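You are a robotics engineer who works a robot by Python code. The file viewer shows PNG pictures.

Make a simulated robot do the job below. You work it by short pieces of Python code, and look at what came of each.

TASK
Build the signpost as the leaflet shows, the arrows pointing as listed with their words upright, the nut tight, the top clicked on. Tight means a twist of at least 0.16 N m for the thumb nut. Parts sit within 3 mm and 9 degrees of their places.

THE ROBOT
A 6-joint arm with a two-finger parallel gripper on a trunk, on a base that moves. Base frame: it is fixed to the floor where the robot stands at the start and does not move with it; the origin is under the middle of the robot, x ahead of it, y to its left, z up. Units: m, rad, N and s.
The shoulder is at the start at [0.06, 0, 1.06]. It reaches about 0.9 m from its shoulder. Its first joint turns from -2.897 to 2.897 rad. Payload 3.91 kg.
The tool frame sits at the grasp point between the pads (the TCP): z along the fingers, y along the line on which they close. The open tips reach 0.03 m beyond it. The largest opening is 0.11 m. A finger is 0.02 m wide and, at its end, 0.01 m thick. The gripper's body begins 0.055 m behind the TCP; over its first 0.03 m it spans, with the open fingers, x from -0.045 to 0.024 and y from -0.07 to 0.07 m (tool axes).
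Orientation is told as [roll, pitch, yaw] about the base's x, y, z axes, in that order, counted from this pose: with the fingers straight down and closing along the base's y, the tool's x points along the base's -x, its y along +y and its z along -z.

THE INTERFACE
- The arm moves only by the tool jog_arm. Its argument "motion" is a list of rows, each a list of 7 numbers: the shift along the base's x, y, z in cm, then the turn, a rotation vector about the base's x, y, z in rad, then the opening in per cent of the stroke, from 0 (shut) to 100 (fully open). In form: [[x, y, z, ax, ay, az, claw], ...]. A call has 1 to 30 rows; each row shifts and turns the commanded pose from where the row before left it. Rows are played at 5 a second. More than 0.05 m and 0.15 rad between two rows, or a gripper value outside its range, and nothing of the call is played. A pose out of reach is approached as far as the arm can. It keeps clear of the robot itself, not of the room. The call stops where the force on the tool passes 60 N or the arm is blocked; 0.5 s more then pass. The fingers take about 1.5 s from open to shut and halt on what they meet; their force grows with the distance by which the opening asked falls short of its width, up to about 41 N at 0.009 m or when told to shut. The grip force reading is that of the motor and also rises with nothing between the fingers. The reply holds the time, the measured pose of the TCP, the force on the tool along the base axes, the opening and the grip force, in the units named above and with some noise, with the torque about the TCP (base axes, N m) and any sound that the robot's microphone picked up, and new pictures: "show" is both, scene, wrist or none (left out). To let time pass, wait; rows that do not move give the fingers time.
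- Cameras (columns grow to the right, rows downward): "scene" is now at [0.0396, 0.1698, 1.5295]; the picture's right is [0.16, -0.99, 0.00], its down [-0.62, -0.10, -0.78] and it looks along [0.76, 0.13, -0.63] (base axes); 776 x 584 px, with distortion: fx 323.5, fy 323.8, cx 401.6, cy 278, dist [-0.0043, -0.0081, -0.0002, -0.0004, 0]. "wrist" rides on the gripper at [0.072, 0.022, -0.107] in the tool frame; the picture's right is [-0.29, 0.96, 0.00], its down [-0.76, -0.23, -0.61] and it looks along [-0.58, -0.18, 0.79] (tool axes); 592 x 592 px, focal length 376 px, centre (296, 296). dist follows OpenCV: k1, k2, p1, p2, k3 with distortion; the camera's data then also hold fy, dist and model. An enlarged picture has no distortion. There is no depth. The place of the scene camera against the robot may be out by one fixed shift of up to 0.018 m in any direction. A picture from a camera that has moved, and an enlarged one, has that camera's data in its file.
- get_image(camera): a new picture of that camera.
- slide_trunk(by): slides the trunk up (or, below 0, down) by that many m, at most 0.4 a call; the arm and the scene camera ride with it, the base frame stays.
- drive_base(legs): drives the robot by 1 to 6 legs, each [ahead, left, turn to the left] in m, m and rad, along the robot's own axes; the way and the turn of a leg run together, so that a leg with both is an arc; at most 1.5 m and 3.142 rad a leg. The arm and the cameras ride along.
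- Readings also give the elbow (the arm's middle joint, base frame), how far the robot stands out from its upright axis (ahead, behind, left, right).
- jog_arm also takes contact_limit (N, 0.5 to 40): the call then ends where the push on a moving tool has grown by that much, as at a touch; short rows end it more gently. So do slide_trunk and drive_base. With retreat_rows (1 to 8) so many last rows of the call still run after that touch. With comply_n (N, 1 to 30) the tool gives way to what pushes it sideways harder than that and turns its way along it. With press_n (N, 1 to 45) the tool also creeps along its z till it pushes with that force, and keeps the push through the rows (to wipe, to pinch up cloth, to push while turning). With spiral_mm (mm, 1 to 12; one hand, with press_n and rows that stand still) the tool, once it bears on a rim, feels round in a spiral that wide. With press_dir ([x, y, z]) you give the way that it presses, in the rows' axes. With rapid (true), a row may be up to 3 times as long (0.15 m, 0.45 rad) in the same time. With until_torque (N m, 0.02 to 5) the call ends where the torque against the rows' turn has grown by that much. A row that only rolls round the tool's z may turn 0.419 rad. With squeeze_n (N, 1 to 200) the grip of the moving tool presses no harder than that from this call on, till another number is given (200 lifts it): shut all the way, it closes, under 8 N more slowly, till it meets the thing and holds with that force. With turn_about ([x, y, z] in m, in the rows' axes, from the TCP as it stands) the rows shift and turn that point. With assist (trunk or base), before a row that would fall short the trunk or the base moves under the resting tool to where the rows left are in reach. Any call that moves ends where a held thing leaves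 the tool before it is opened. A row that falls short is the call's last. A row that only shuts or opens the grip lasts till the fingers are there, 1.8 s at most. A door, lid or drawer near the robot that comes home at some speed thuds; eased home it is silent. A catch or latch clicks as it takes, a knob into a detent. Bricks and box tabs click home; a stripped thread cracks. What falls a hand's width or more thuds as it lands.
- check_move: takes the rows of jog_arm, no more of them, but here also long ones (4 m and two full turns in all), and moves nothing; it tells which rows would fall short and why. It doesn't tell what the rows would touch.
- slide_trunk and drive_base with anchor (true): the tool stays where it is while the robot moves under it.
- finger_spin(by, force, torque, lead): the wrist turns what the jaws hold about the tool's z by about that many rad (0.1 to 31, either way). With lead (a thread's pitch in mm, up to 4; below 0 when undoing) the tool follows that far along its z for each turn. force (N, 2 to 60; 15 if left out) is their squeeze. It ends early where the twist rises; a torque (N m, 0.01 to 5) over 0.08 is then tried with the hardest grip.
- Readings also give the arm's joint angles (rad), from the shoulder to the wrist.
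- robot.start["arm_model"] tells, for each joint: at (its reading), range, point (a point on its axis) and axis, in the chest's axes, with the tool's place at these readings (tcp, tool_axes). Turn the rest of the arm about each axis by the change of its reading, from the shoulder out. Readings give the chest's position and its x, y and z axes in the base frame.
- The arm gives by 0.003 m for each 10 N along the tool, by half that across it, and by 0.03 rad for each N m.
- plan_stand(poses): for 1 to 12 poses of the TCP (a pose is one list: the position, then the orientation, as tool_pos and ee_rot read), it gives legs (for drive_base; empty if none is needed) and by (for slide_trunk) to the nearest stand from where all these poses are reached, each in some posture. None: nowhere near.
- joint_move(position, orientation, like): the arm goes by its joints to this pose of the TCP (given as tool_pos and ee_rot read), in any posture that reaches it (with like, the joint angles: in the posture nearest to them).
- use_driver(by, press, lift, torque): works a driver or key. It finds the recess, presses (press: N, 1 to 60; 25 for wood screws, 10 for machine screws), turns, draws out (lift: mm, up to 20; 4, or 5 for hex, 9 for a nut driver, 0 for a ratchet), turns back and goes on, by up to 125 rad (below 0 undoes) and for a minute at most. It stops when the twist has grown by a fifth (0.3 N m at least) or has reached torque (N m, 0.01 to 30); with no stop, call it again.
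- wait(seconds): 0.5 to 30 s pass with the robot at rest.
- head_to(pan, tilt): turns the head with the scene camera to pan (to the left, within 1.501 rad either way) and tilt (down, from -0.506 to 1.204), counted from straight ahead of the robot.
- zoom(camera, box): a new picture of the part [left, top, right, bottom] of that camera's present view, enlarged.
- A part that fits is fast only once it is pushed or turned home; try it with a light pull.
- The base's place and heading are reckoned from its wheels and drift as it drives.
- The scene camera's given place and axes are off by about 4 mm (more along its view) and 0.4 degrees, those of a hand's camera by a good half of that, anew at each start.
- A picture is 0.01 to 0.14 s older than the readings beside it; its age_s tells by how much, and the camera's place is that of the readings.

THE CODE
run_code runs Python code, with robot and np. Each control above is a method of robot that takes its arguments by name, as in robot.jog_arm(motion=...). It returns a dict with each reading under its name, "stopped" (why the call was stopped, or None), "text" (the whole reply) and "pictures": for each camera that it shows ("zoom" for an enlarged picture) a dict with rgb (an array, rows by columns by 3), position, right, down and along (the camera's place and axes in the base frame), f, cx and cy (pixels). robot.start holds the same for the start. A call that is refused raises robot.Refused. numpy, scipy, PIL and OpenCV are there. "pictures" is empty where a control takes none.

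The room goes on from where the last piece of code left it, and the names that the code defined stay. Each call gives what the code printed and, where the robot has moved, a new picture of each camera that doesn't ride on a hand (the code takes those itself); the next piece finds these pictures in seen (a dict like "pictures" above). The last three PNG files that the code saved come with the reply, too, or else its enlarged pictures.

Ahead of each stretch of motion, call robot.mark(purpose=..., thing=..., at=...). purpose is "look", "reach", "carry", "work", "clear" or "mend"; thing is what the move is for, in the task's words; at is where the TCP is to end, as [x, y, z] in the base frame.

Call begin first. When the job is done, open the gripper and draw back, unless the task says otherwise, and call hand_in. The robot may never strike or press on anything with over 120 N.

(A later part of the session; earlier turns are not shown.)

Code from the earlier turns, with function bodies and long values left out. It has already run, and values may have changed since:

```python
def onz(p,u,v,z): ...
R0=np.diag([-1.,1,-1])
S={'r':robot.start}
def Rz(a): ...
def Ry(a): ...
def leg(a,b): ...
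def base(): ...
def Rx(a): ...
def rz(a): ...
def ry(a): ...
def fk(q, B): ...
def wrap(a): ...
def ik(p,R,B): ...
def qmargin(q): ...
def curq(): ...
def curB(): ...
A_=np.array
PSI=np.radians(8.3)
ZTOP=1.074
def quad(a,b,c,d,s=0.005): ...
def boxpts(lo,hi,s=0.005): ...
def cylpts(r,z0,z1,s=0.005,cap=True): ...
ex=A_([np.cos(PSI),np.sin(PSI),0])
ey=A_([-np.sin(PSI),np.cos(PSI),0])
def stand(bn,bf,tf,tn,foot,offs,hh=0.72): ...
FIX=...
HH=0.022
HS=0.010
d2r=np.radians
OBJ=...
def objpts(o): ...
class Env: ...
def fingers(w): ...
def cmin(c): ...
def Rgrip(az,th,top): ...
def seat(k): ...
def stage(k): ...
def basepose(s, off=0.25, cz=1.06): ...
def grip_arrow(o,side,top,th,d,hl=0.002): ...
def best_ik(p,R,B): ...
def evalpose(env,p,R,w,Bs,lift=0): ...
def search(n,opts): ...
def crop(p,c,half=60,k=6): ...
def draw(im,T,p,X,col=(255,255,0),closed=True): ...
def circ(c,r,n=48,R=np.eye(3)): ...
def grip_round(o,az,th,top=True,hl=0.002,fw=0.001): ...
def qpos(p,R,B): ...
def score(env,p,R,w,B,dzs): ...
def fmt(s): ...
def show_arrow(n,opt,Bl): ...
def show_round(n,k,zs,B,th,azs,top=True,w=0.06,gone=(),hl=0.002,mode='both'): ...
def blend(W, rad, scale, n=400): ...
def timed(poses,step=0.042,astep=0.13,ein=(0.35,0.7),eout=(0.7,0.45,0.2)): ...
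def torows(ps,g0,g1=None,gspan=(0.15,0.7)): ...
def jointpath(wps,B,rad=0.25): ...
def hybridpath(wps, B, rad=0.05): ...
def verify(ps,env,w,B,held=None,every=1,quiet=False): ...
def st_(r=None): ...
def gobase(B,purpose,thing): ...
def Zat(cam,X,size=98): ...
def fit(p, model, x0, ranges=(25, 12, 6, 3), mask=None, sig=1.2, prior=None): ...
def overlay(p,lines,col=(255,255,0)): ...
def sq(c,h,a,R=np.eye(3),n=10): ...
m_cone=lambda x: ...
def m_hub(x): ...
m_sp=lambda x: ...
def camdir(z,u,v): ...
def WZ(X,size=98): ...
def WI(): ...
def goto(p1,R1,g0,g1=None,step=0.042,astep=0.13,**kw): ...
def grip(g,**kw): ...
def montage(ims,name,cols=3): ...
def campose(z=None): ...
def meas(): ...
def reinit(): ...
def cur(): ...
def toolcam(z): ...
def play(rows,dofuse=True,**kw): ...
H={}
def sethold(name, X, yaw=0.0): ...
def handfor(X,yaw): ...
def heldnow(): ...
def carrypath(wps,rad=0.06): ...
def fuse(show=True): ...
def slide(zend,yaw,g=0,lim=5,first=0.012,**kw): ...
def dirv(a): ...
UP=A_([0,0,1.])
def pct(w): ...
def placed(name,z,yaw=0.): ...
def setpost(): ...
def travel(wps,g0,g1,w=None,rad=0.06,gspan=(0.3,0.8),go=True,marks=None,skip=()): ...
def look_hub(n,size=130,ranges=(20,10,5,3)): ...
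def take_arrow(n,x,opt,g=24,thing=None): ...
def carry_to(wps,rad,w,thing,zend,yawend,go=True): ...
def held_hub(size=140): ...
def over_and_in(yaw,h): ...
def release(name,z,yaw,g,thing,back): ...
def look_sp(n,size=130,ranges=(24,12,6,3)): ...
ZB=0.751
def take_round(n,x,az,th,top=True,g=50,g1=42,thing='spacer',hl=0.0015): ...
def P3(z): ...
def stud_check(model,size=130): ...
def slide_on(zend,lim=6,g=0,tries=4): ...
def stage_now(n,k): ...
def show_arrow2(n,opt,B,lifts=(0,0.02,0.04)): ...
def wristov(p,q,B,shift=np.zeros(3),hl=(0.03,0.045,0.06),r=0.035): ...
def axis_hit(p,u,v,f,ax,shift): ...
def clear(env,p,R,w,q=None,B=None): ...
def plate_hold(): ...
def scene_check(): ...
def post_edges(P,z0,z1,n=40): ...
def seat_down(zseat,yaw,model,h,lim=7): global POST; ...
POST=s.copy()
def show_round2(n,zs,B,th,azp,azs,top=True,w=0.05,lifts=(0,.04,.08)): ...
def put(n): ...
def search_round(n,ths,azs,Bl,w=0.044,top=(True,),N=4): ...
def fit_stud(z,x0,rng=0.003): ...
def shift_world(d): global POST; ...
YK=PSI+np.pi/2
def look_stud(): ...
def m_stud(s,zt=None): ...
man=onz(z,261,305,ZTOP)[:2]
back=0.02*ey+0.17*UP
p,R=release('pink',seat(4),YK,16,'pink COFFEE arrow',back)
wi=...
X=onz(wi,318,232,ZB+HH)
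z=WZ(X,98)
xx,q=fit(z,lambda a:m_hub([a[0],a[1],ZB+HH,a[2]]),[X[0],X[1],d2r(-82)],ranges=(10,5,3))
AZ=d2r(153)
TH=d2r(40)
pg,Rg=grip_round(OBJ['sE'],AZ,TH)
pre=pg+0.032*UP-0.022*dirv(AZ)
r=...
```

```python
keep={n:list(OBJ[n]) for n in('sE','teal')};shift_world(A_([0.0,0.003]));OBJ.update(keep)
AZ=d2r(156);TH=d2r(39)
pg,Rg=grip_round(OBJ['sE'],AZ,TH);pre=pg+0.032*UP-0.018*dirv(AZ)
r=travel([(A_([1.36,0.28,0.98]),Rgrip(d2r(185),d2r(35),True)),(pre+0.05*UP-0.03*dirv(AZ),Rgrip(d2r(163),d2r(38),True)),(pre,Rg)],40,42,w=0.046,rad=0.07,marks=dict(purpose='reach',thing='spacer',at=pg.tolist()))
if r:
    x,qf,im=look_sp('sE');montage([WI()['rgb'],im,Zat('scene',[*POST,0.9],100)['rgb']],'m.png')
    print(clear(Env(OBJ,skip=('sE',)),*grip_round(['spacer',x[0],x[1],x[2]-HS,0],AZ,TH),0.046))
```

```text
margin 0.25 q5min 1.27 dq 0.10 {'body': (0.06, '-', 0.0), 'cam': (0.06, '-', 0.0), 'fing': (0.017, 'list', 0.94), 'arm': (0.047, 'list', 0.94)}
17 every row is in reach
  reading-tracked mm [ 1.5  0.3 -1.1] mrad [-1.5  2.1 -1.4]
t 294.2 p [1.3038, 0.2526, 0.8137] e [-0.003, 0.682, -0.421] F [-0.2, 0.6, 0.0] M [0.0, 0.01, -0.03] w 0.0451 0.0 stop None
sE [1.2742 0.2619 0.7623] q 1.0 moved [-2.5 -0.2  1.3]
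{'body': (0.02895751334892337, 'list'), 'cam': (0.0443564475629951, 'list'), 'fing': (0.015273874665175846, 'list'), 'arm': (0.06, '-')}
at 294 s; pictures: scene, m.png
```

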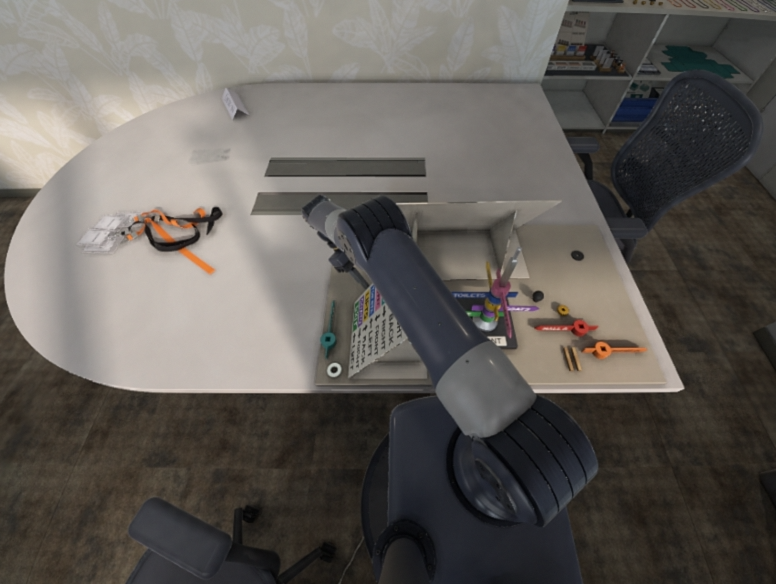

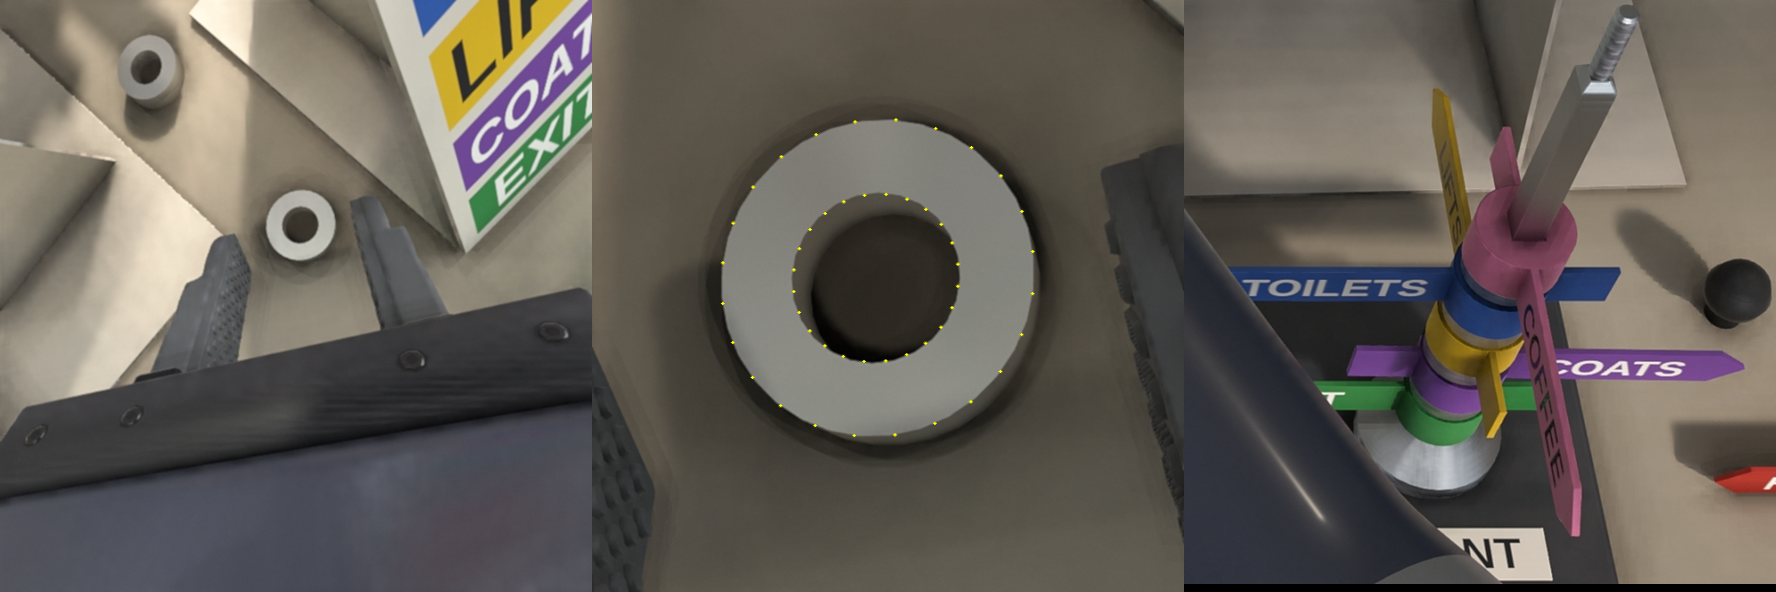

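```python
OBJ['sD'][1:3]=onz(WI(),146,66,ZB+HS)[:2];print(OBJ['sD'])
qf=take_round('sE',x,AZ,TH,g=42,g1=39)
YS=d2r(208)
if qf and qf>0.6:
    X0,y0=heldnow();y0=y0%(2*np.pi)
    _hn=heldnow
    def heldnow():
        X,y=_hn();return X,H.get('y0',y)+wrap(y-H.get('y0',y))
    H['y0']=y0
    r=carry_to([(X0+0.03*UP-0.012*dirv(AZ),y0),(X0+0.09*UP+A_([0.035,-0.012,0]),y0+0.15),(A_([1.29,0.25,1.08]),y0+0.5),(P3(ZTOP+0.03)+0.10*ex-0.02*ey,YS-0.05),(P3(ZTOP+0.025),YS),(P3(ZTOP+0.006),YS)],[0.02,0.05,0.08,0.08,0.02],0.034,'spacer',seat(4)+HH,YS)
    if r:
        s,q,im=look_stud();montage([im,WI()['rgb']],'m.png')
```

```text
['spacer', np.float64(1.1531739200421662), np.float64(0.24883059549947487), 0.751, 0]
  reading-tracked mm [1.  0.4 0.7] mrad [ 1.2  4.5 -2.1]
t 296.1 p [1.2837, 0.2582, 0.7839] e [-0.001, 0.686, -0.422] F [-0.1, 0.5, -1.0] M [0.0, 0.0, 0.01] w 0.0435 0.1 stop None
t 297.0 p [1.2838, 0.2581, 0.7842] e [0.005, 0.683, -0.418] F [-1.0, 0.9, 2.7] M [-0.01, 0.0, 0.0] w 0.0323 40.1 stop None
sE [1.2749 0.2621 0.7617] q 0.90625 moved [ 0.6  0.2 -0.5]
[-0.0126  0.0002  0.0309]
margin 0.16 q5min 1.11 dq 0.18 {'body': (0.029, 'list', 0.0), 'cam': (0.045, 'list', 0.0), 'fing': (0.015, 'post', 0.95), 'arm': (0.044, 'list', 0.0), 'held': (0.006, 'post', 0.95)}
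19 every row is in reach
  reading-tracked mm [1.6 0.3 0.4] mrad [ 5.9 -1.8  4. ]
t 301.2 p [0.9852, 0.328, 1.1127] e [0.004, 0.682, 0.494] F [0.1, 0.6, 0.0] M [0.01, 0.02, 0.0] w 0.0323 41.0 stop None
stud [0.9778 0.322 ] 1.6183773199065405 moved [ 1.7 -2.2]
at 301 s; pictures: scene, m.png
```

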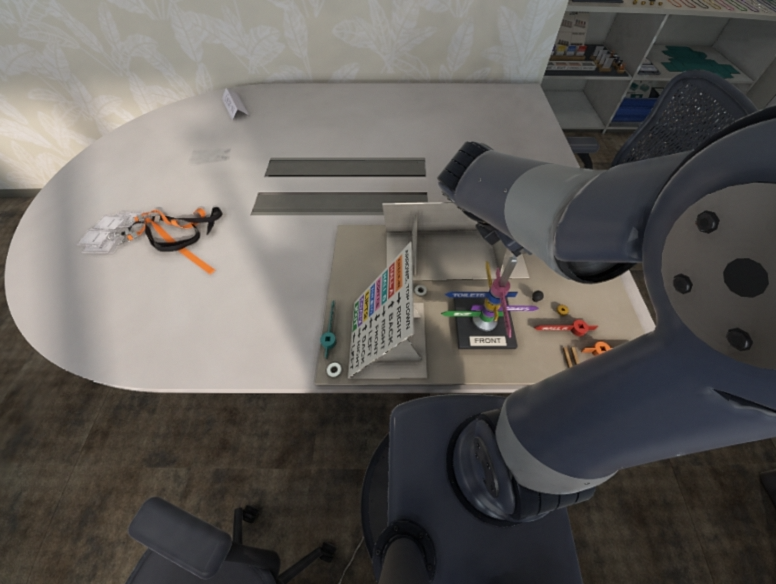

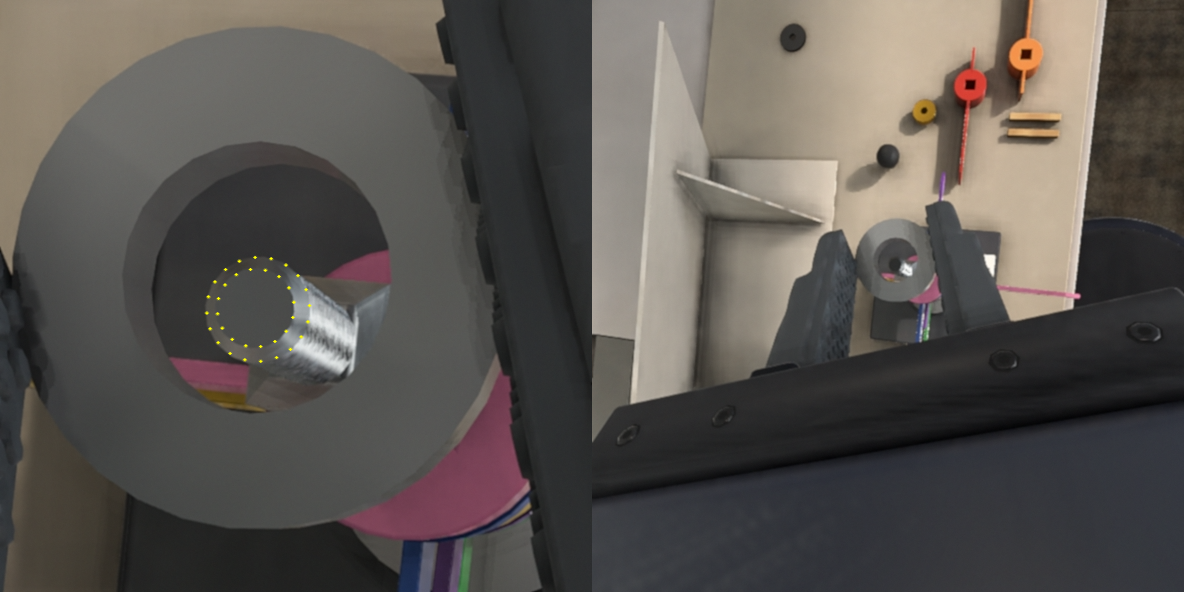

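```python
POST=s.copy();setpost()
def over_and_in(yaw,h):
    X0,y0=heldnow()
    if np.linalg.norm(X0[:2]-POST)>0.004:
        ps=timed(carrypath([(A_([*POST,X0[2]]),yaw),(A_([*POST,ZTOP+0.004]),yaw)],0.012),step=0.025)
        r=play(torows(ps,0),dofuse=False)
    r=goto(*handfor([*POST,ZTOP-h],yaw),0,contact_limit=4);st_();return r
print(clear(Env(OBJ,skip=('sE',)),*handfor(P3(seat(4)+HH-0.003),YS),0.034))
montage(seat_down(seat(4)+HH,YS,m_sp,HS),'m.png')
```

```text
{'body': (0.018689683162074033, 'post'), 'cam': (0.03525117363443653, 'post'), 'fing': (0.0008818993088571962, 'pink'), 'arm': (0.06, '-')}
  reading-tracked mm [-0.5  1.3  0.2] mrad [-2.4 -1.9 -2.5]
t 302.4 p [0.9863, 0.3276, 1.0964] e [-0.007, 0.685, 0.48] F [-0.9, -0.5, 0.0] M [-0.01, -0.01, 0.02] w 0.0323 41.0 stop None
part [0.9777 0.3222 1.0737] 0.6458333333333334 stud [0.9784 0.3221] 1.4591453481520023 stud-part mm [ 0.74 -0.08]
post [0.9785 0.3222]
  reading-tracked mm [ 0.3 -0.4  1.9] mrad [1.4 1.  1.5]
t 307.8 p [0.9868, 0.3265, 0.9787] e [-0.004, 0.684, 0.483] F [-1.1, -0.5, 4.5] M [0.01, 0.1, 0.02] w 0.0323 40.7 stop None
held (array([0.9785, 0.3221, 0.9454]), np.float64(3.629273234001095))
seat 0.9480000000000001
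at 308 s; pictures: scene, m.png
```

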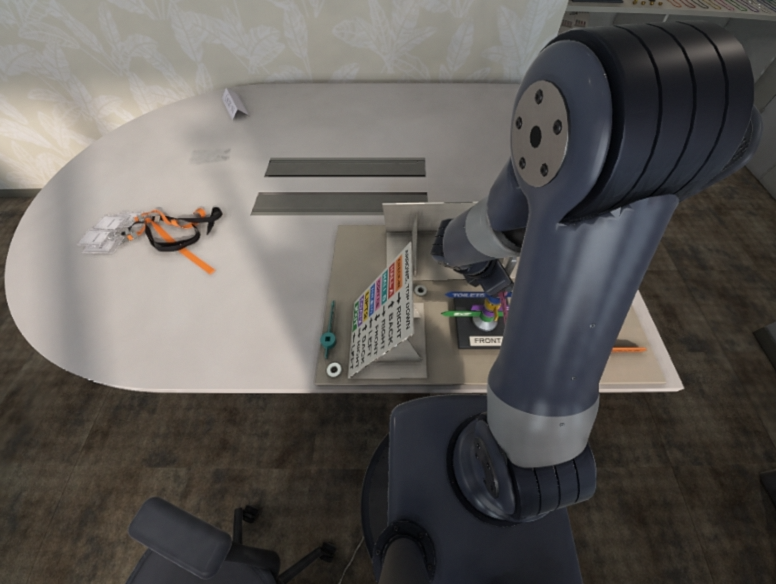

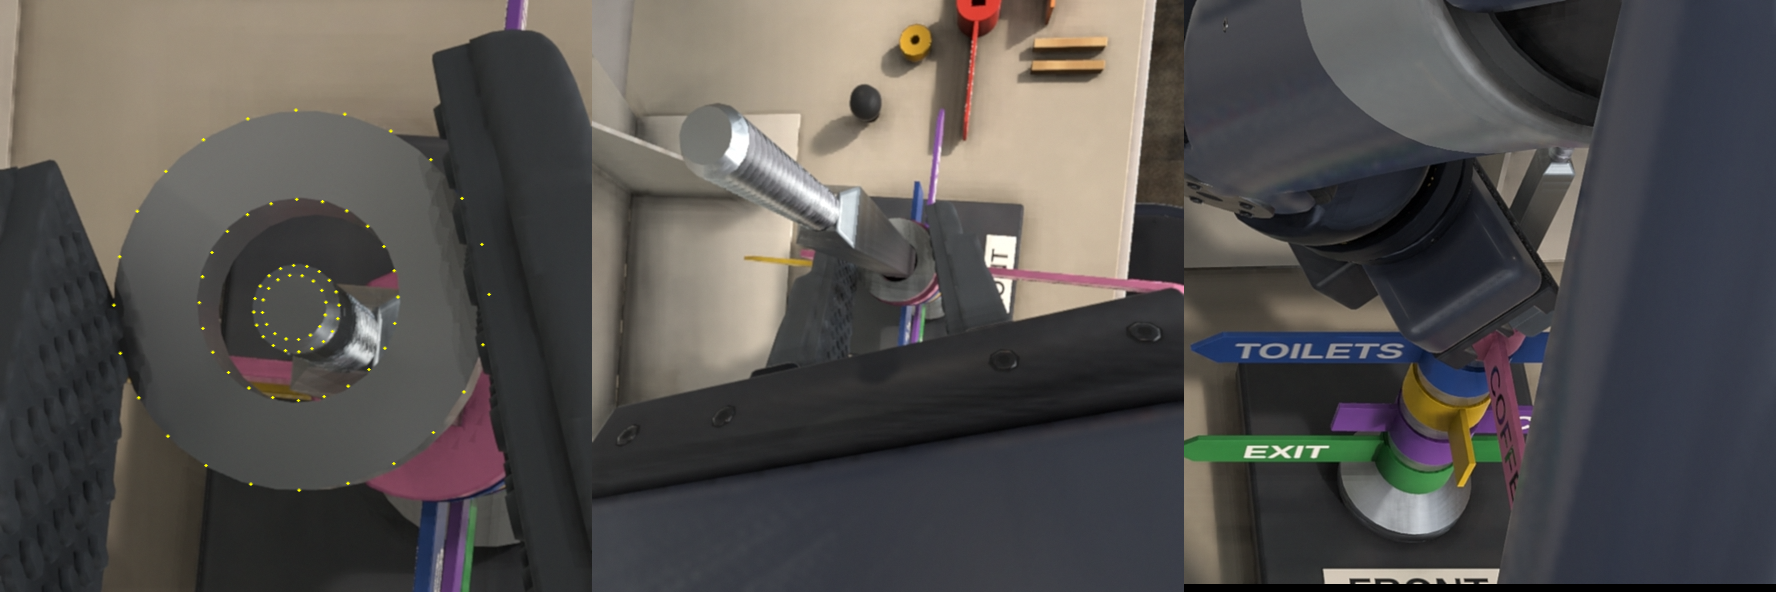

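```python
def release(name,z,yaw,g,thing,back):
    p,R=cur();robot.mark(purpose='clear',thing=thing,at=(p+back).tolist())
    r=grip(g);placed(name,z,yaw);setpost();return p,R
dv=dirv(YS);back=-0.04*dv+0.15*UP
p,R=release('sE',seat(4)+HH,0,43,'spacer',back)
TO=('tail',True,d2r(40),0.030)
show_arrow2('teal',('tail',True,40,.03),curB(),lifts=(0,.05,.1))
pg,Rg=grip_arrow(OBJ['teal'],*TO);pre=pg+0.03*UP-0.012*dirv(OBJ['teal'][4])
r=travel([(p-0.015*dv+0.03*UP,R),(p+back,R),(A_([1.30,0.45,1.10]),Rgrip(d2r(-100),d2r(40),True)),(pre+0.08*UP+A_([0.0,0.01,0]),Rg),(pre,Rg)],43,20,w=0.04,rad=0.07,marks=dict(purpose='reach',thing='teal HALL B arrow',at=pg.tolist()))
if r:
    x,qf,im2=look_hub('teal',ranges=(36,18,8,4,3));montage([WI()['rgb'],im2,Zat('scene',[*POST,0.92],100)['rgb']],'m.png')
```

```text
teal ('tail', True, 40, 0.03) | pick m0.78 q5 0.66 c0.028 body:list [-92, 38, -19] f 0.009 sG | place m0.59 q5 1.11 c0.055 body:list [-43, 63, -43]
margin 0.59 q5min 0.67 dq 0.13 {'body': (0.019, 'post', 0.0), 'cam': (0.036, 'post', 0.0), 'fing': (0.001, 'pink', 0.0), 'arm': (0.06, '-', 0.1)}
20 every row is in reach
  reading-tracked mm [ 0.1  0.4 -0.2] mrad [0.3 0.3 3. ]
t 314.0 p [1.3649, 0.4977, 0.8125] e [-0.001, 0.697, 1.726] F [-0.4, -0.1, 0.2] M [0.0, 0.03, -0.03] w 0.0219 0.0 stop None
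teal [ 1.3732  0.4371  0.7732 -1.4187] -81.285737662706 q 0.9545454545454546 moved [-1.  -0.4  0.2]
at 314 s; pictures: scene, m.png
```

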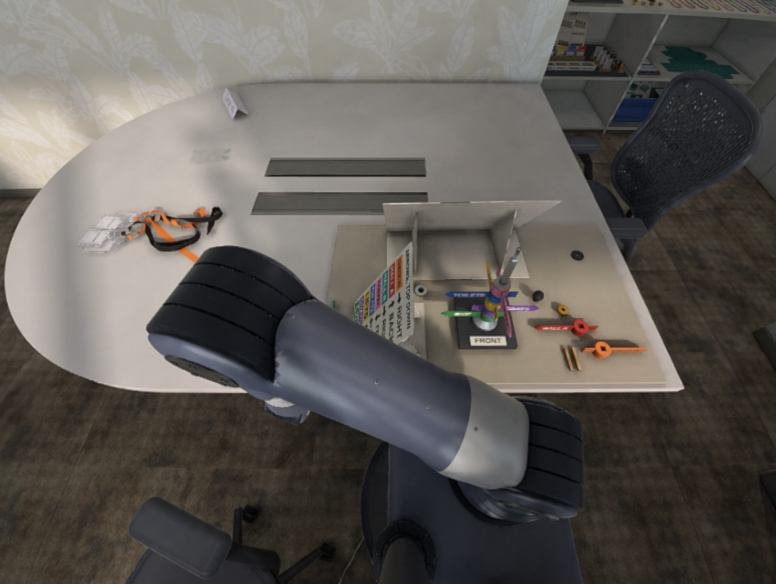

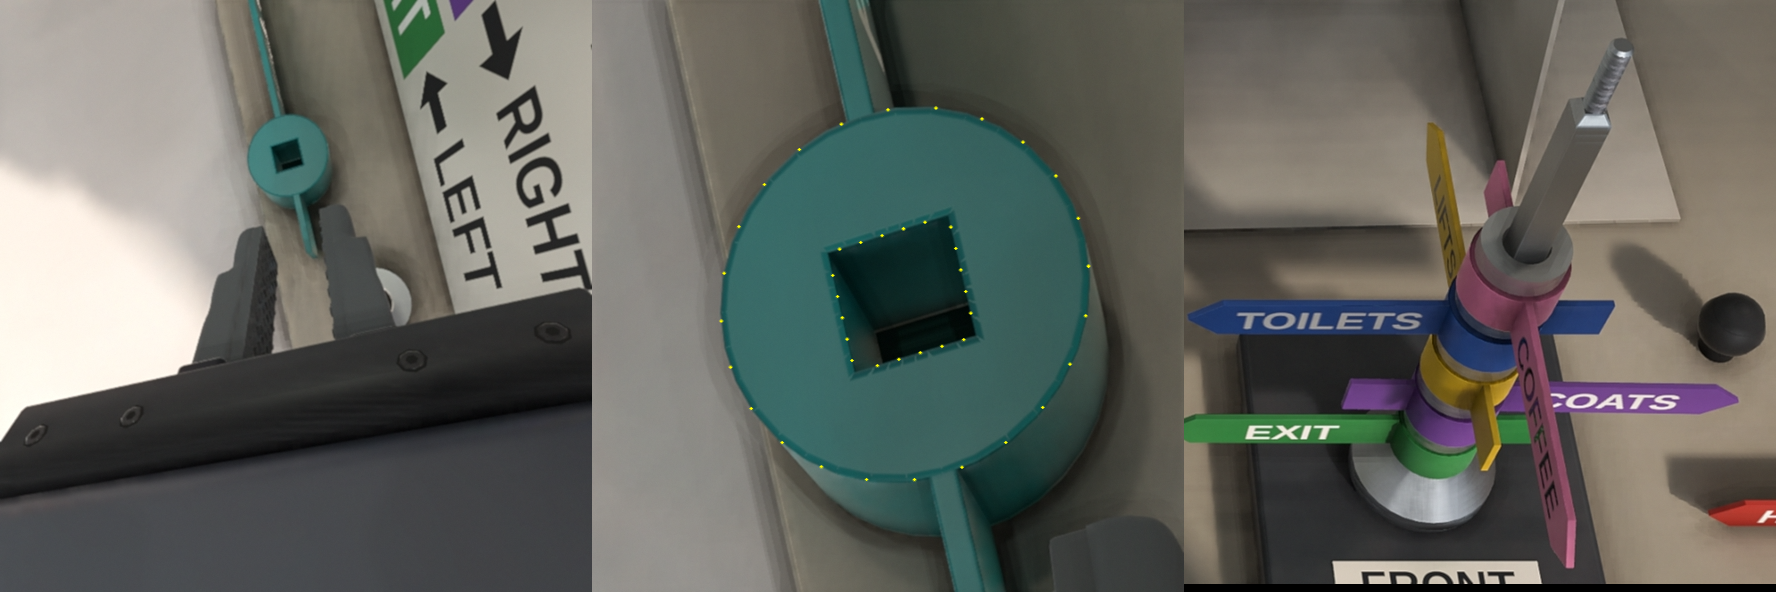

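```python
YT=PSI-np.pi
if take_arrow('teal',x,TO,g=20,thing='teal HALL B arrow'):
    fuse();x,qf,im=look_hub('teal',140);sethold('teal',x[:3]-HH*UP,x[3]);print(H['c'])
    X0,y0=heldnow()
    if qf>0.6:
        r=carry_to([(X0+0.05*UP,y0),(X0+A_([-0.05,-0.02,0.345]),y0-0.3),(P3(ZTOP+0.03)+0.12*ex+0.01*ey,YT+0.25),(P3(ZTOP+0.022),YT),(P3(ZTOP+0.006),YT)],[0.03,0.08,0.08,0.015],0.003,'teal HALL B arrow',seat(5),YT)
        if r:
            x,qf,zh=held_hub()
            if qf>0.6 and np.linalg.norm(x[:3]-heldnow()[0]-HH*UP)<0.001: montage(seat_down(seat(5),YT,m_hub,HH),'m.png')
```

```text
reading-tracked mm [-0.6 -0.1 -0.2] mrad [0.3 3.4 3.9]
t 315.7 p [1.3647, 0.4851, 0.7827] e [0.003, 0.697, 1.729] F [0.0, -1.2, 0.2] M [0.02, 0.03, 0.02] w 0.0158 0.0 stop None
t 316.3 p [1.3648, 0.485, 0.7822] e [0.005, 0.698, 1.72] F [0.5, -0.2, 0.1] M [0.01, -0.03, -0.01] w 0.0015 41.3 stop None
  reading-tracked mm [-0.7 -0.9 -1.1] mrad [-0.5  1.  -9.7]
teal [ 1.3722  0.4376  0.7734 -1.4339] -82.15708133488042 q 0.9431818181818182 moved [-0.9  0.5  0.2]
[0.0172 0.0002 0.0549]
margin 0.53 q5min 0.66 dq 0.14 {'body': (0.027, 'list', 0.0), 'cam': (0.06, '-', 0.0), 'fing': (0.011, 'sG', 0.0), 'arm': (0.06, '-', 0.0), 'held': (0.006, 'post', 0.95)}
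21 every row is in reach
  reading-tracked mm [ 1.1 -0.5  0. ] mrad [-4.4  0.5  3.4]
t 320.9 p [1.0268, 0.3293, 1.111] e [-0.002, 0.698, 0.156] F [0.0, -0.8, 0.1] M [-0.01, 0.01, 0.02] w 0.0015 41.4 stop None
held hub moved mm [0.  0.1 0.3] deg 0.07 q 0.9659090909090909
  reading-tracked mm [-0.4 -0.6  0.7] mrad [-6.3  0.1  4.9]
t 322.4 p [1.0258, 0.3287, 1.0835] e [-0.002, 0.698, 0.158] F [0.4, 1.0, 0.5] M [0.01, -0.07, 0.01] w 0.0015 41.0 stop None
part [ 0.9784  0.3217  1.0745 -2.9886] 0.9318181818181818 stud [0.9785 0.3229] 1.964197230930792 stud-part mm [0.06 1.13]
post [0.9785 0.3227]
  reading-tracked mm [-0.1  0.1  1.8] mrad [ 3.1  2.7 -2.3]
t 326.8 p [1.025, 0.3305, 0.9886] e [0.009, 0.7, 0.157] F [-1.8, -0.8, 2.7] M [-0.05, 0.14, 0.0] w 0.0015 40.8 stop None
held (array([0.9784, 0.323 , 0.9555]), np.float64(-2.999060303719686))
seat 0.9580000000000001
at 327 s; pictures: scene, m.png
```

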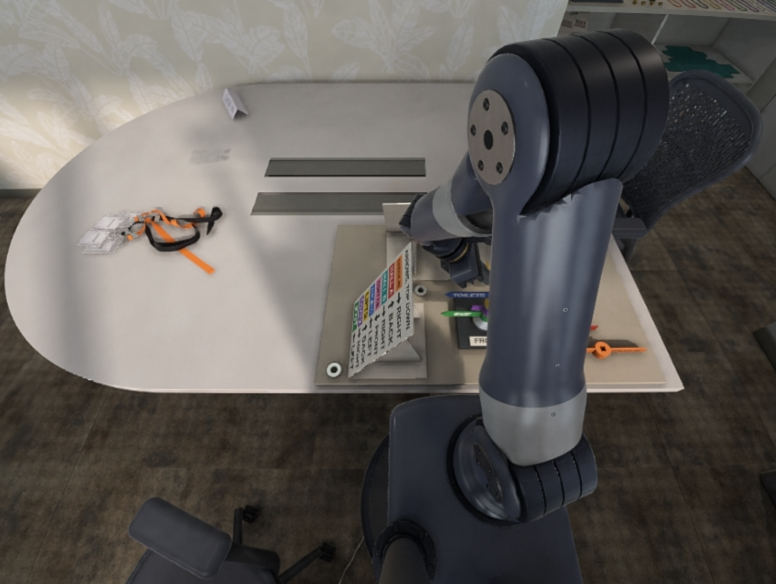

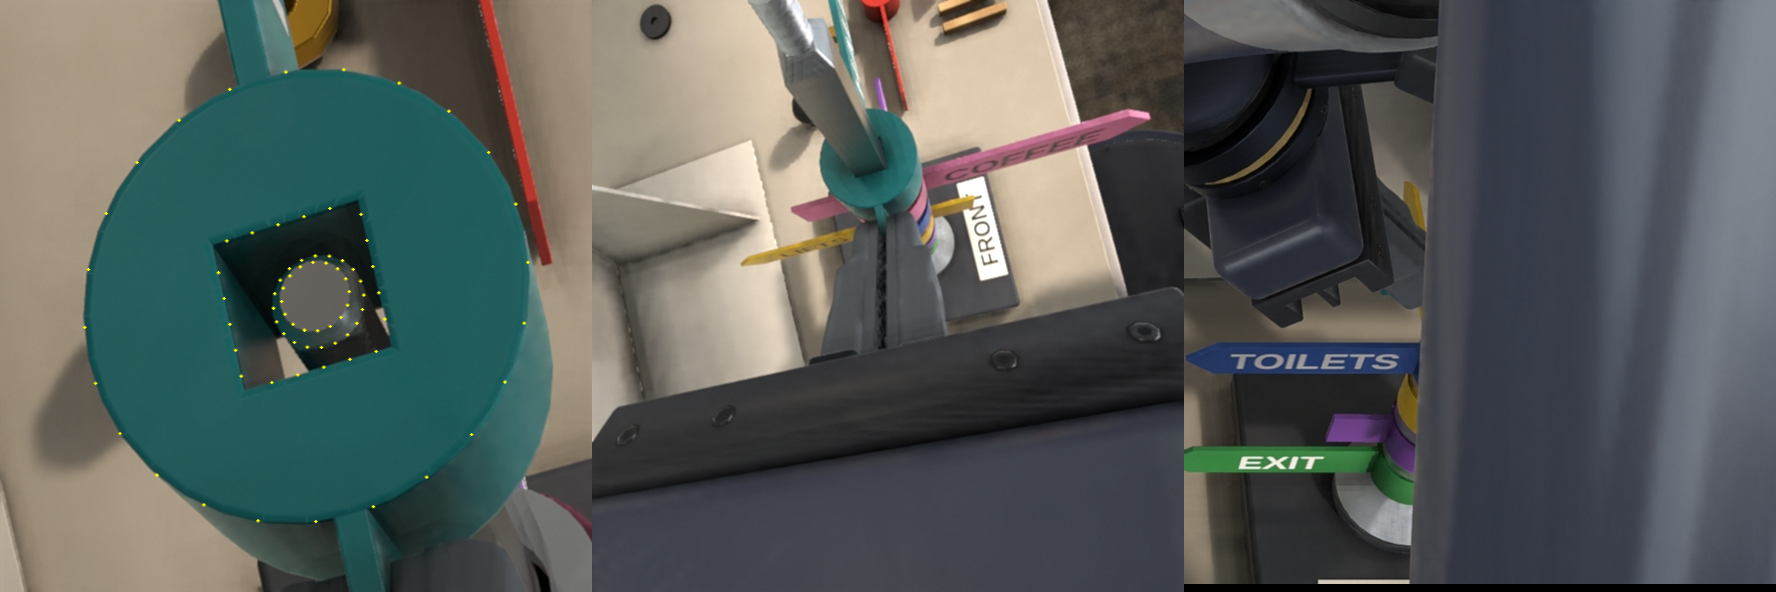

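```python
back=0.02*ex+0.13*UP
p,R=release('teal',seat(5),YT,16,'teal HALL B arrow',back)
OBJ['sG'][1:3]=[1.340,0.506]
show_round2('sG',seat(5)+HH,curB(),40,[-175,-165,-155],[-172,-160],w=0.05)
AZ=d2r(-168);TH=d2r(40)
pg,Rg=grip_round(OBJ['sG'],AZ,TH);pre=pg+0.035*UP-0.012*dirv(AZ)
r=travel([(p+back,R),(A_([1.30,0.47,1.10]),Rg),(pre+0.06*UP,Rg),(pre,Rg)],16,46,w=0.04,rad=0.09,marks=dict(purpose='reach',thing='spacer',at=pg.tolist()))
if r:
    x,qf,im=look_sp('sG');montage([WI()['rgb'],im,Zat('scene',[*POST,0.94],100)['rgb']],'m.png')
    print(clear(Env(OBJ,skip=('sG',)),*grip_round(['spacer',x[0],x[1],x[2]-HS,0],AZ,TH),0.046))
```

```text
sG 40 pick -175 m0.60 q5 1.30 c0.045 body:board [-15, 75, -13] f0.021 list
sG 40 pick -165 m0.66 q5 1.25 c0.045 body:board [-20, 72, -17] f0.021 list
sG 40 pick -155 m0.72 q5 1.19 c0.045 body:board [-25, 68, -21] f0.018 list
sG 40 place -172 m0.65 q5 1.10 c0.024 body:post [-45, 63, -48]
sG 40 place -160 m0.66 q5 0.97 c0.024 body:post [-51, 56, -52]
margin 0.32 q5min 1.10 dq 0.11 {'body': (0.054, 'list', 0.0), 'cam': (0.06, '-', 0.0), 'fing': (0.011, 'teal', 0.0), 'arm': (0.06, '-', 0.1)}
19 every row is in reach
  reading-tracked mm [ 0.9 -1.7  0.9] mrad [ 2.9 -1.7 -4.1]
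t 331.5 p [1.3626, 0.5092, 0.8182] e [0.002, 0.696, 0.207] F [-0.6, 0.1, -0.7] M [-0.02, 0.0, -0.02] w 0.0504 0.2 stop None
sG [1.3387 0.5089 0.7618] q 0.96875 moved [-1.3  2.9  0.8]
{'body': (0.046162003483855796, 'board'), 'cam': (0.06, '-'), 'fing': (0.022991053550805857, 'list'), 'arm': (0.06, '-')}
at 332 s; pictures: scene, m.png
```

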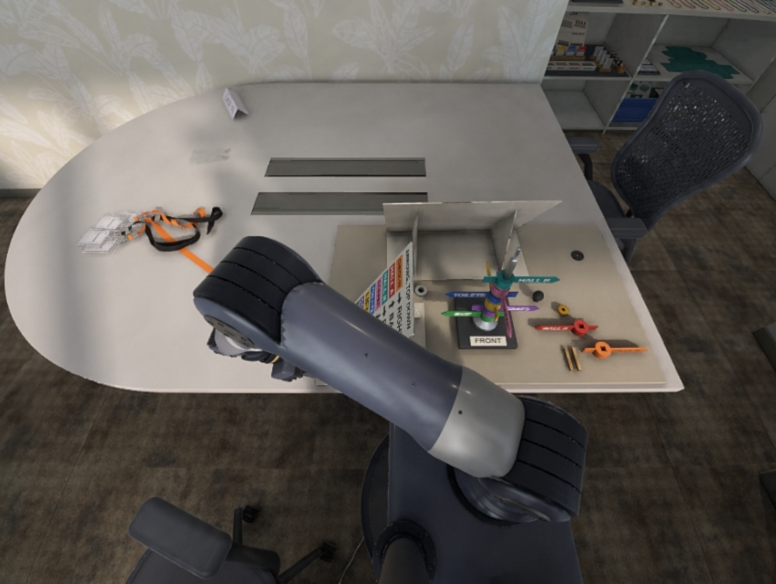

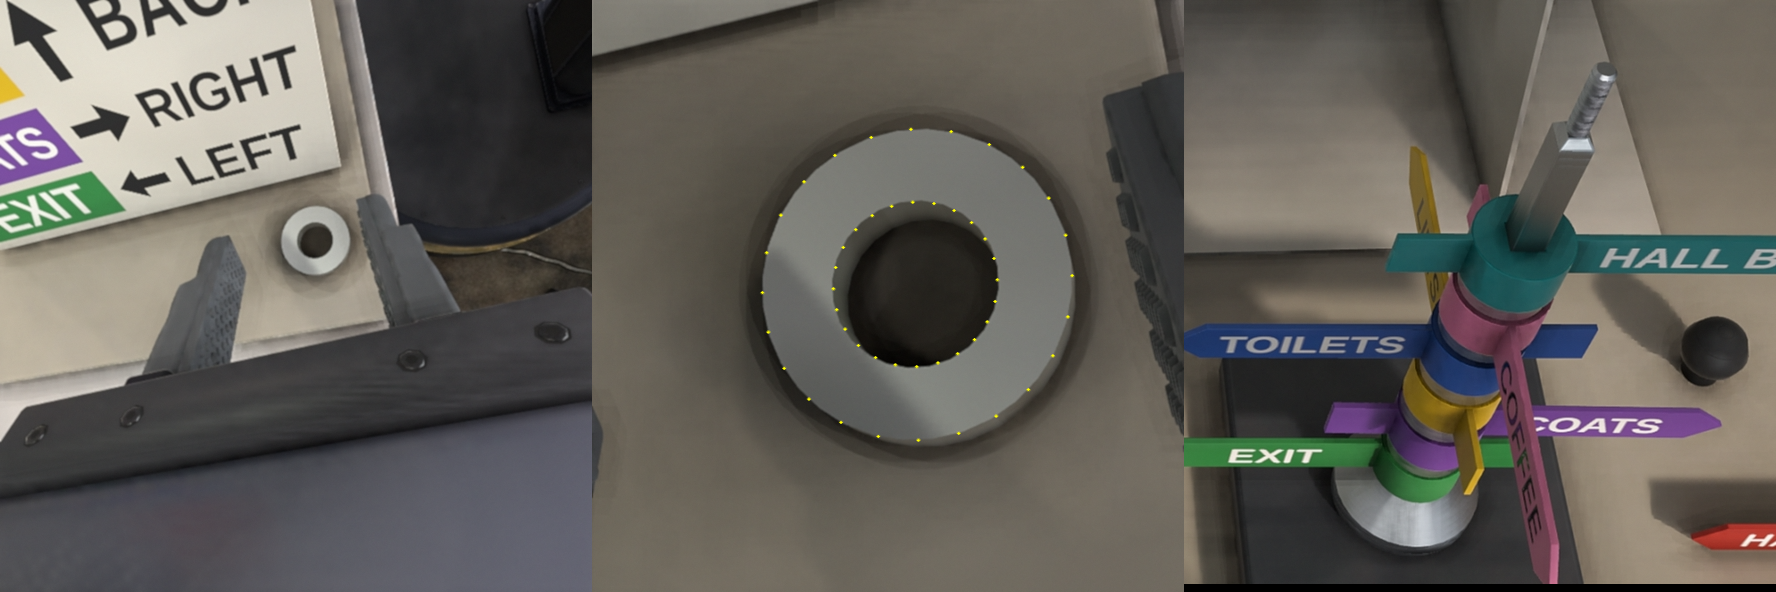

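```python
qf=take_round('sG',x,AZ,TH,g=46,g1=40)
YS=d2r(-168)
if qf and qf>0.6:
    X0,y0=heldnow()
    r=carry_to([(X0+0.05*UP,y0),(X0+A_([-0.06,-0.03,0.34]),y0),(P3(ZTOP+0.03)+0.10*ex+0.04*ey,YS),(P3(ZTOP+0.025),YS),(P3(ZTOP+0.006),YS)],[0.03,0.09,0.08,0.02],0.034,'spacer',seat(5)+HH,YS)
    if r: montage(seat_down(seat(5)+HH,YS,m_sp,HS),'m.png')
```

```text
reading-tracked mm [-0.2 -0.1 -1. ] mrad [ 5.2 -5.3  4.3]
t 333.4 p [1.3492, 0.5108, 0.7813] e [0.004, 0.692, 0.216] F [0.2, -0.2, 0.0] M [0.03, 0.01, 0.02] w 0.0448 0.1 stop None
t 334.4 p [1.349, 0.5109, 0.7814] e [-0.002, 0.696, 0.212] F [-0.3, 0.3, 0.3] M [0.0, 0.0, 0.01] w 0.0321 41.1 stop None
sG [1.3394 0.5091 0.7622] q 0.8125 moved [0.6 0.1 0.4]
[-0.0117 -0.0001  0.0297]
margin 0.29 q5min 1.26 dq 0.12 {'body': (0.046, 'board', 0.0), 'cam': (0.06, '-', 0.0), 'fing': (0.015, 'post', 0.95), 'arm': (0.06, '-', 0.0), 'held': (0.006, 'post', 0.95)}
19 every row is in reach
  reading-tracked mm [ 0.1  0.4 -0.3] mrad [-6.   3.1  0.7]
t 338.6 p [0.9874, 0.3263, 1.1103] e [-0.002, 0.696, 0.214] F [-0.4, -0.5, -0.8] M [0.04, 0.03, 0.02] w 0.0321 40.7 stop None
  reading-tracked mm [ 0.4  0.1 -0.4] mrad [-5.1  2.9 -0.9]
t 339.8 p [0.9877, 0.3241, 1.0946] e [-0.002, 0.696, 0.212] F [0.4, 0.9, -0.3] M [-0.01, 0.04, 0.01] w 0.0321 41.0 stop None
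part [0.9786 0.3226 1.0738] 0.59375 stud [0.9777 0.323 ] 1.300367490620024 stud-part mm [-0.91  0.46]
post [0.9776 0.3231]
STOPPED stopped in row 4: the force on the tool changed by as much as was asked; the commanded pose now lies on the row's line, as far along as the tool got
t 344.2 p [0.9868, 0.3254, 1.0096] e [0.008, 0.688, 0.219] F [0.0, -0.6, 2.0] M [-0.01, -0.01, -0.02] w 0.0321 40.9 stop stopped in row 4: the force on the tool changed by as much as was asked; the commanded pose now lies on the row's line, as far along as the tool got
held (array([0.9776, 0.3233, 0.979 ]), np.float64(-2.932152571764934))
seat 0.9800000000000001
at 344 s; pictures: scene, m.png
```

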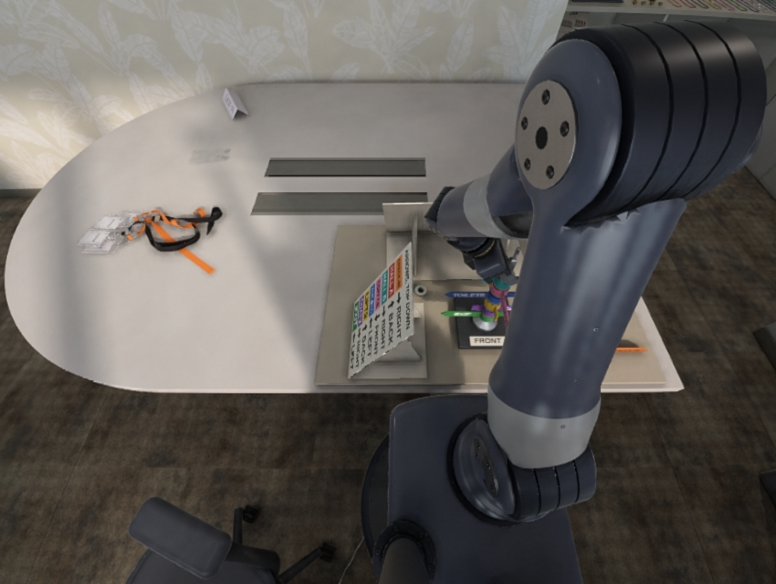

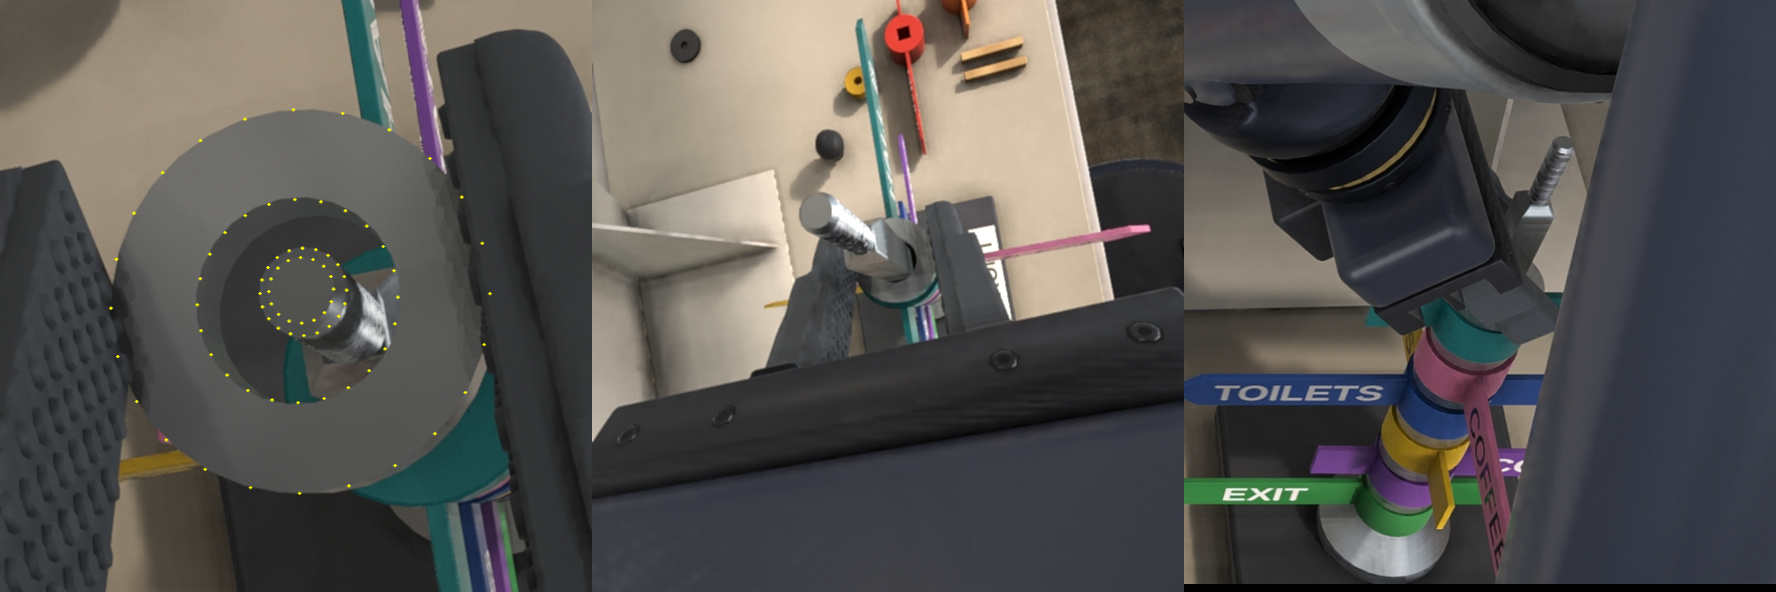

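```python
def grip_vert(X,xdir,hl):
    # fingers straight down, the tool's x along xdir, tips hl over the part's underside
    R=rz(xdir+np.pi)@R0;return A_(X)+(hl+0.03)*UP,R
SAVE={a:list(b) for a,b in OBJ.items()}
OBJ['sG'][1:]=[*POST,seat(5)+HH,0]
def ev(n,p,R,w,B,lifts): 
    env=Env(OBJ,skip=(n,));return fmt(score(env,p,R,w,B,lifts))+' f%.3f %s'%clear(env,p,R,w)['fing']
for s in (-0.08,-0.14):
    B=basepose(s,0.23,1.10);print('s',s);OBJ.update({a:list(b) for a,b in SAVE.items()});OBJ['sG'][1:]=[*POST,seat(5)+HH,0]
    o=OBJ['red'];print('red pick',ev('red',*grip_vert(o[1:4],o[4]+np.pi,0.008),0.052,B,(0,.05,.1)));print('red place',ev('red',*grip_vert(P3(seat(6)),PSI+np.pi/2,0.008),0.05,B,(0,.05,.1)));put('red')
    for th in (12,18): show_round2('sD',seat(6)+HH,B,th,[-10,0,10,20],[8],w=0.046,lifts=(0,.04,.08,.15,.25))
    o=OBJ['orange'];print('orange pick',ev('orange',*grip_vert(o[1:4],o[4]+np.pi,0.005),0.052,B,(0,.05,.1)));put('orange')
    for n in('washer','nut','knob'):
        for xd in (8,50,98,140,188):
            print(n,xd,ev(n,*grip_vert(OBJ[n][1:4],d2r(xd),0.001),0.05,B,(0,.05)))
OBJ.update(SAVE)
```

```text
s -0.08
red pick m0.79 q5 0.33 c0.060 body:- [0, 19, -117] f0.011 nut
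red place m0.74 q5 0.95 c0.009 body:post [0, 55, 13] f0.011 sG
sD 12 pick -10 m0.77 q5 0.46 c0.012 body:list [20, 26, 116] f0.029 leaflet
sD 12 pick 0 m0.92 q5 0.51 c0.021 body:leaflet [21, 29, 105] f0.026 leaflet
sD 12 pick 10 m0.91 q5 0.56 c0.020 body:leaflet [21, 32, 95] f0.025 leaflet
sD 12 pick 20 m0.90 q5 0.62 c0.014 body:leaflet [21, 35, 85] f0.027 leaflet
sD 12 place 8 m0.79 q5 0.98 c0.027 body:post [14, 56, 88]
sD 18 pick -10 m0.88 q5 0.40 c0.020 body:list [37, 23, 98] f0.028 leaflet
sD 18 pick 0 m0.92 q5 0.47 c0.022 body:leaflet [36, 27, 89] f0.026 leaflet
sD 18 pick 10 m0.91 q5 0.55 c0.020 body:leaflet [34, 32, 81] f0.026 leaflet
sD 18 pick 20 m0.90 q5 0.63 c0.012 body:leaflet [31, 36, 74] f0.027 leaflet
sD 18 place 8 m0.79 q5 0.99 c0.028 body:post [22, 57, 81]
orange pick m0.69 q5 0.24 c0.060 body:- [0, 14, 52] f0.053 sticks
washer 8 m0.66 q5 1.01 c0.060 body:- [0, 58, 67] f0.060 -
washer 50 m0.66 q5 1.01 c0.060 body:- [0, 58, 25] f0.060 -
washer 98 m0.66 q5 1.01 c0.060 body:- [0, 58, -23] f0.060 -
washer 140 m0.66 q5 1.01 c0.060 body:- [0, 58, -65] f0.060 -
washer 188 m0.66 q5 1.01 c0.060 body:- [0, 58, -113] f0.060 -
nut 8 m0.94 q5 0.41 c0.049 arm:orange [0, 24, 70] f0.037 knob
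nut 50 m0.94 q5 0.41 c0.009 cam:teal [0, 24, 28] f0.017 knob
nut 98 m0.94 q5 0.41 c0.042 body:purple [0, 24, -20] f0.021 knob
nut 140 m0.94 q5 0.41 c0.042 body:purple [0, 24, -62] f0.045 knob
nut 188 m0.94 q5 0.41 c0.049 arm:orange [0, 24, -110] f0.037 knob
knob 8 m0.99 q5 0.46 c0.010 arm:orange [0, 27, 79] f0.037 nut
knob 50 m0.99 q5 0.46 c0.010 arm:orange [0, 27, 37] f0.021 nut
knob 98 m0.99 q5 0.46 c0.003 cam:teal [0, 27, -11] f0.024 nut
knob 140 m0.99 q5 0.46 c0.010 arm:orange [0, 27, -53] f0.043 purple
knob 188 m0.99 q5 0.46 c0.010 arm:orange [0, 27, -101] f0.037 nut
s -0.14
red pick m0.71 q5 0.27 c0.060 body:- [0, 15, -108] f0.011 nut
red place m0.73 q5 0.97 c0.009 body:post [0, 56, 22] f0.011 sG
sD 12 pick -10 m0.64 q5 0.51 c0.012 body:list [16, 29, 126] f0.029 leaflet
sD 12 pick 0 m0.84 q5 0.56 c0.021 body:leaflet [18, 32, 114] f0.026 leaflet
sD 12 pick 10 m0.87 q5 0.61 c0.020 body:leaflet [19, 35, 104] f0.025 leaflet
sD 12 pick 20 m0.86 q5 0.66 c0.014 body:leaflet [19, 38, 94] f0.027 leaflet
sD 12 place 8 m0.82 q5 0.95 c0.027 body:post [14, 55, 98]
sD 18 pick -10 m0.74 q5 0.42 c0.012 arm:post [31, 24, 111] f0.028 leaflet
sD 18 pick 0 m0.89 q5 0.49 c0.010 arm:post [31, 28, 100] f0.026 leaflet
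sD 18 pick 10 m0.88 q5 0.57 c0.009 arm:post [31, 33, 91] f0.026 leaflet
sD 18 pick 20 m0.86 q5 0.65 c0.011 arm:post [29, 37, 83] f0.027 leaflet
sD 18 place 8 m0.82 q5 0.94 c0.028 body:post [22, 54, 90]
orange pick m0.58 q5 0.15 c0.060 body:- [0, 9, 61] f0.053 sticks
washer 8 m0.71 q5 0.94 c0.060 body:- [0, 54, 73] f0.060 -
washer 50 m0.71 q5 0.94 c0.060 body:- [0, 54, 31] f0.060 -
washer 98 m0.71 q5 0.94 c0.060 body:- [0, 54, -17] f0.060 -
washer 140 m0.71 q5 0.94 c0.060 body:- [0, 54, -59] f0.060 -
washer 188 m0.71 q5 0.94 c0.060 body:- [0, 54, -107] f0.060 -
nut 8 m0.88 q5 0.37 c0.052 cam:teal [0, 21, 78] f0.037 knob
nut 50 m0.88 q5 0.37 c0.009 cam:teal [0, 21, 36] f0.017 knob
nut 98 m0.88 q5 0.37 c0.042 body:purple [0, 21, -12] f0.021 knob
nut 140 m0.88 q5 0.37 c0.042 body:purple [0, 21, -54] f0.045 knob
nut 188 m0.88 q5 0.37 c0.049 body:knob [0, 21, -102] f0.037 knob
knob 8 m0.98 q5 0.44 c0.014 arm:orange [0, 25, 88] f0.037 nut
knob 50 m0.98 q5 0.44 c0.014 arm:orange [0, 25, 46] f0.021 nut
knob 98 m0.98 q5 0.44 c0.003 cam:teal [0, 25, -2] f0.024 nut
knob 140 m0.98 q5 0.44 c0.014 arm:orange [0, 25, -44] f0.043 purple
knob 188 m0.98 q5 0.44 c0.014 arm:orange [0, 25, -92] f0.037 nut
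at 344 s; pictures: none, as the robot has not moved
```

```python
back=-0.03*dirv(YS)+0.12*UP
p,R=release('sG',seat(5)+HH,0,43,'spacer',back)
wi=WI();print('red',onz(wi,904-592,34,ZB+HH),OBJ['red'],'nut',onz(wi,857-592,81,ZB+0.01),OBJ['nut'],'knob',onz(wi,829-592,144,ZB+0.021),OBJ['knob'])
o=OBJ['red'];print('red pick',ev('red',*grip_vert(o[1:4],o[4]+np.pi,0.008),0.052,curB(),(0,.05,.1,.2)));print('red place',ev('red',*grip_vert(P3(seat(6)),PSI+np.pi/2,0.008),0.05,curB(),(0,.05,.1)))
pg,Rg=grip_vert(o[1:4],o[4]+np.pi,0.008);pre=pg+0.04*UP
r=travel([(p+back,R),(A_([0.93,0.33,1.14]),Rgrip(d2r(-172),d2r(20),True)),(pre+A_([0.0,0.0,0.26]),Rg),(pre,Rg)],43,50,w=0.05,rad=0.09,marks=dict(purpose='reach',thing='red HALL A arrow',at=pg.tolist()))
if r:
    x,qf,im2=look_hub('red',ranges=(36,18,8,4,3));montage([WI()['rgb'],im2,Zat('scene',[*POST,0.96],100)['rgb']],'m.png')
```

```text
red [0.7294 0.3016 0.773 ] ['arrow', np.float64(0.7276211717348121), np.float64(0.3025338570092397), 0.751, np.float64(0.1413716694115407)] nut [0.7631 0.25   0.761 ] ['nut', np.float64(0.7637211717348121), np.float64(0.25433385700923966), 0.751, 0] knob [0.8314 0.2223 0.772 ] ['knob', np.float64(0.8297211717348121), np.float64(0.22533385700923966), 0.751, 0]
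red pick m0.67 q5 0.53 c0.060 body:- [0, 31, -134] f0.011 nut
red place m0.74 q5 0.95 c0.009 body:post [0, 54, -10] f0.011 sG
margin 0.67 q5min 0.60 dq 0.18 {'body': (0.022, 'post', 0.0), 'cam': (0.06, '-', 0.0), 'fing': (0.005, 'teal', 0.0), 'arm': (0.06, '-', 0.1)}
19 every row is in reach
  reading-tracked mm [-0.5  0.3 -2.1] mrad [6.2 0.4 2. ]
t 349.6 p [0.7265, 0.3028, 0.827] e [0.006, -0.001, 0.143] F [0.1, 0.0, -0.1] M [0.02, -0.02, 0.0] w 0.0552 0.2 stop None
red [0.7276 0.302  0.7731 0.1529] 8.761534540070048 q 0.9886363636363636 moved [ 0.  -0.5  0.1]
at 350 s; pictures: scene, m.png
```

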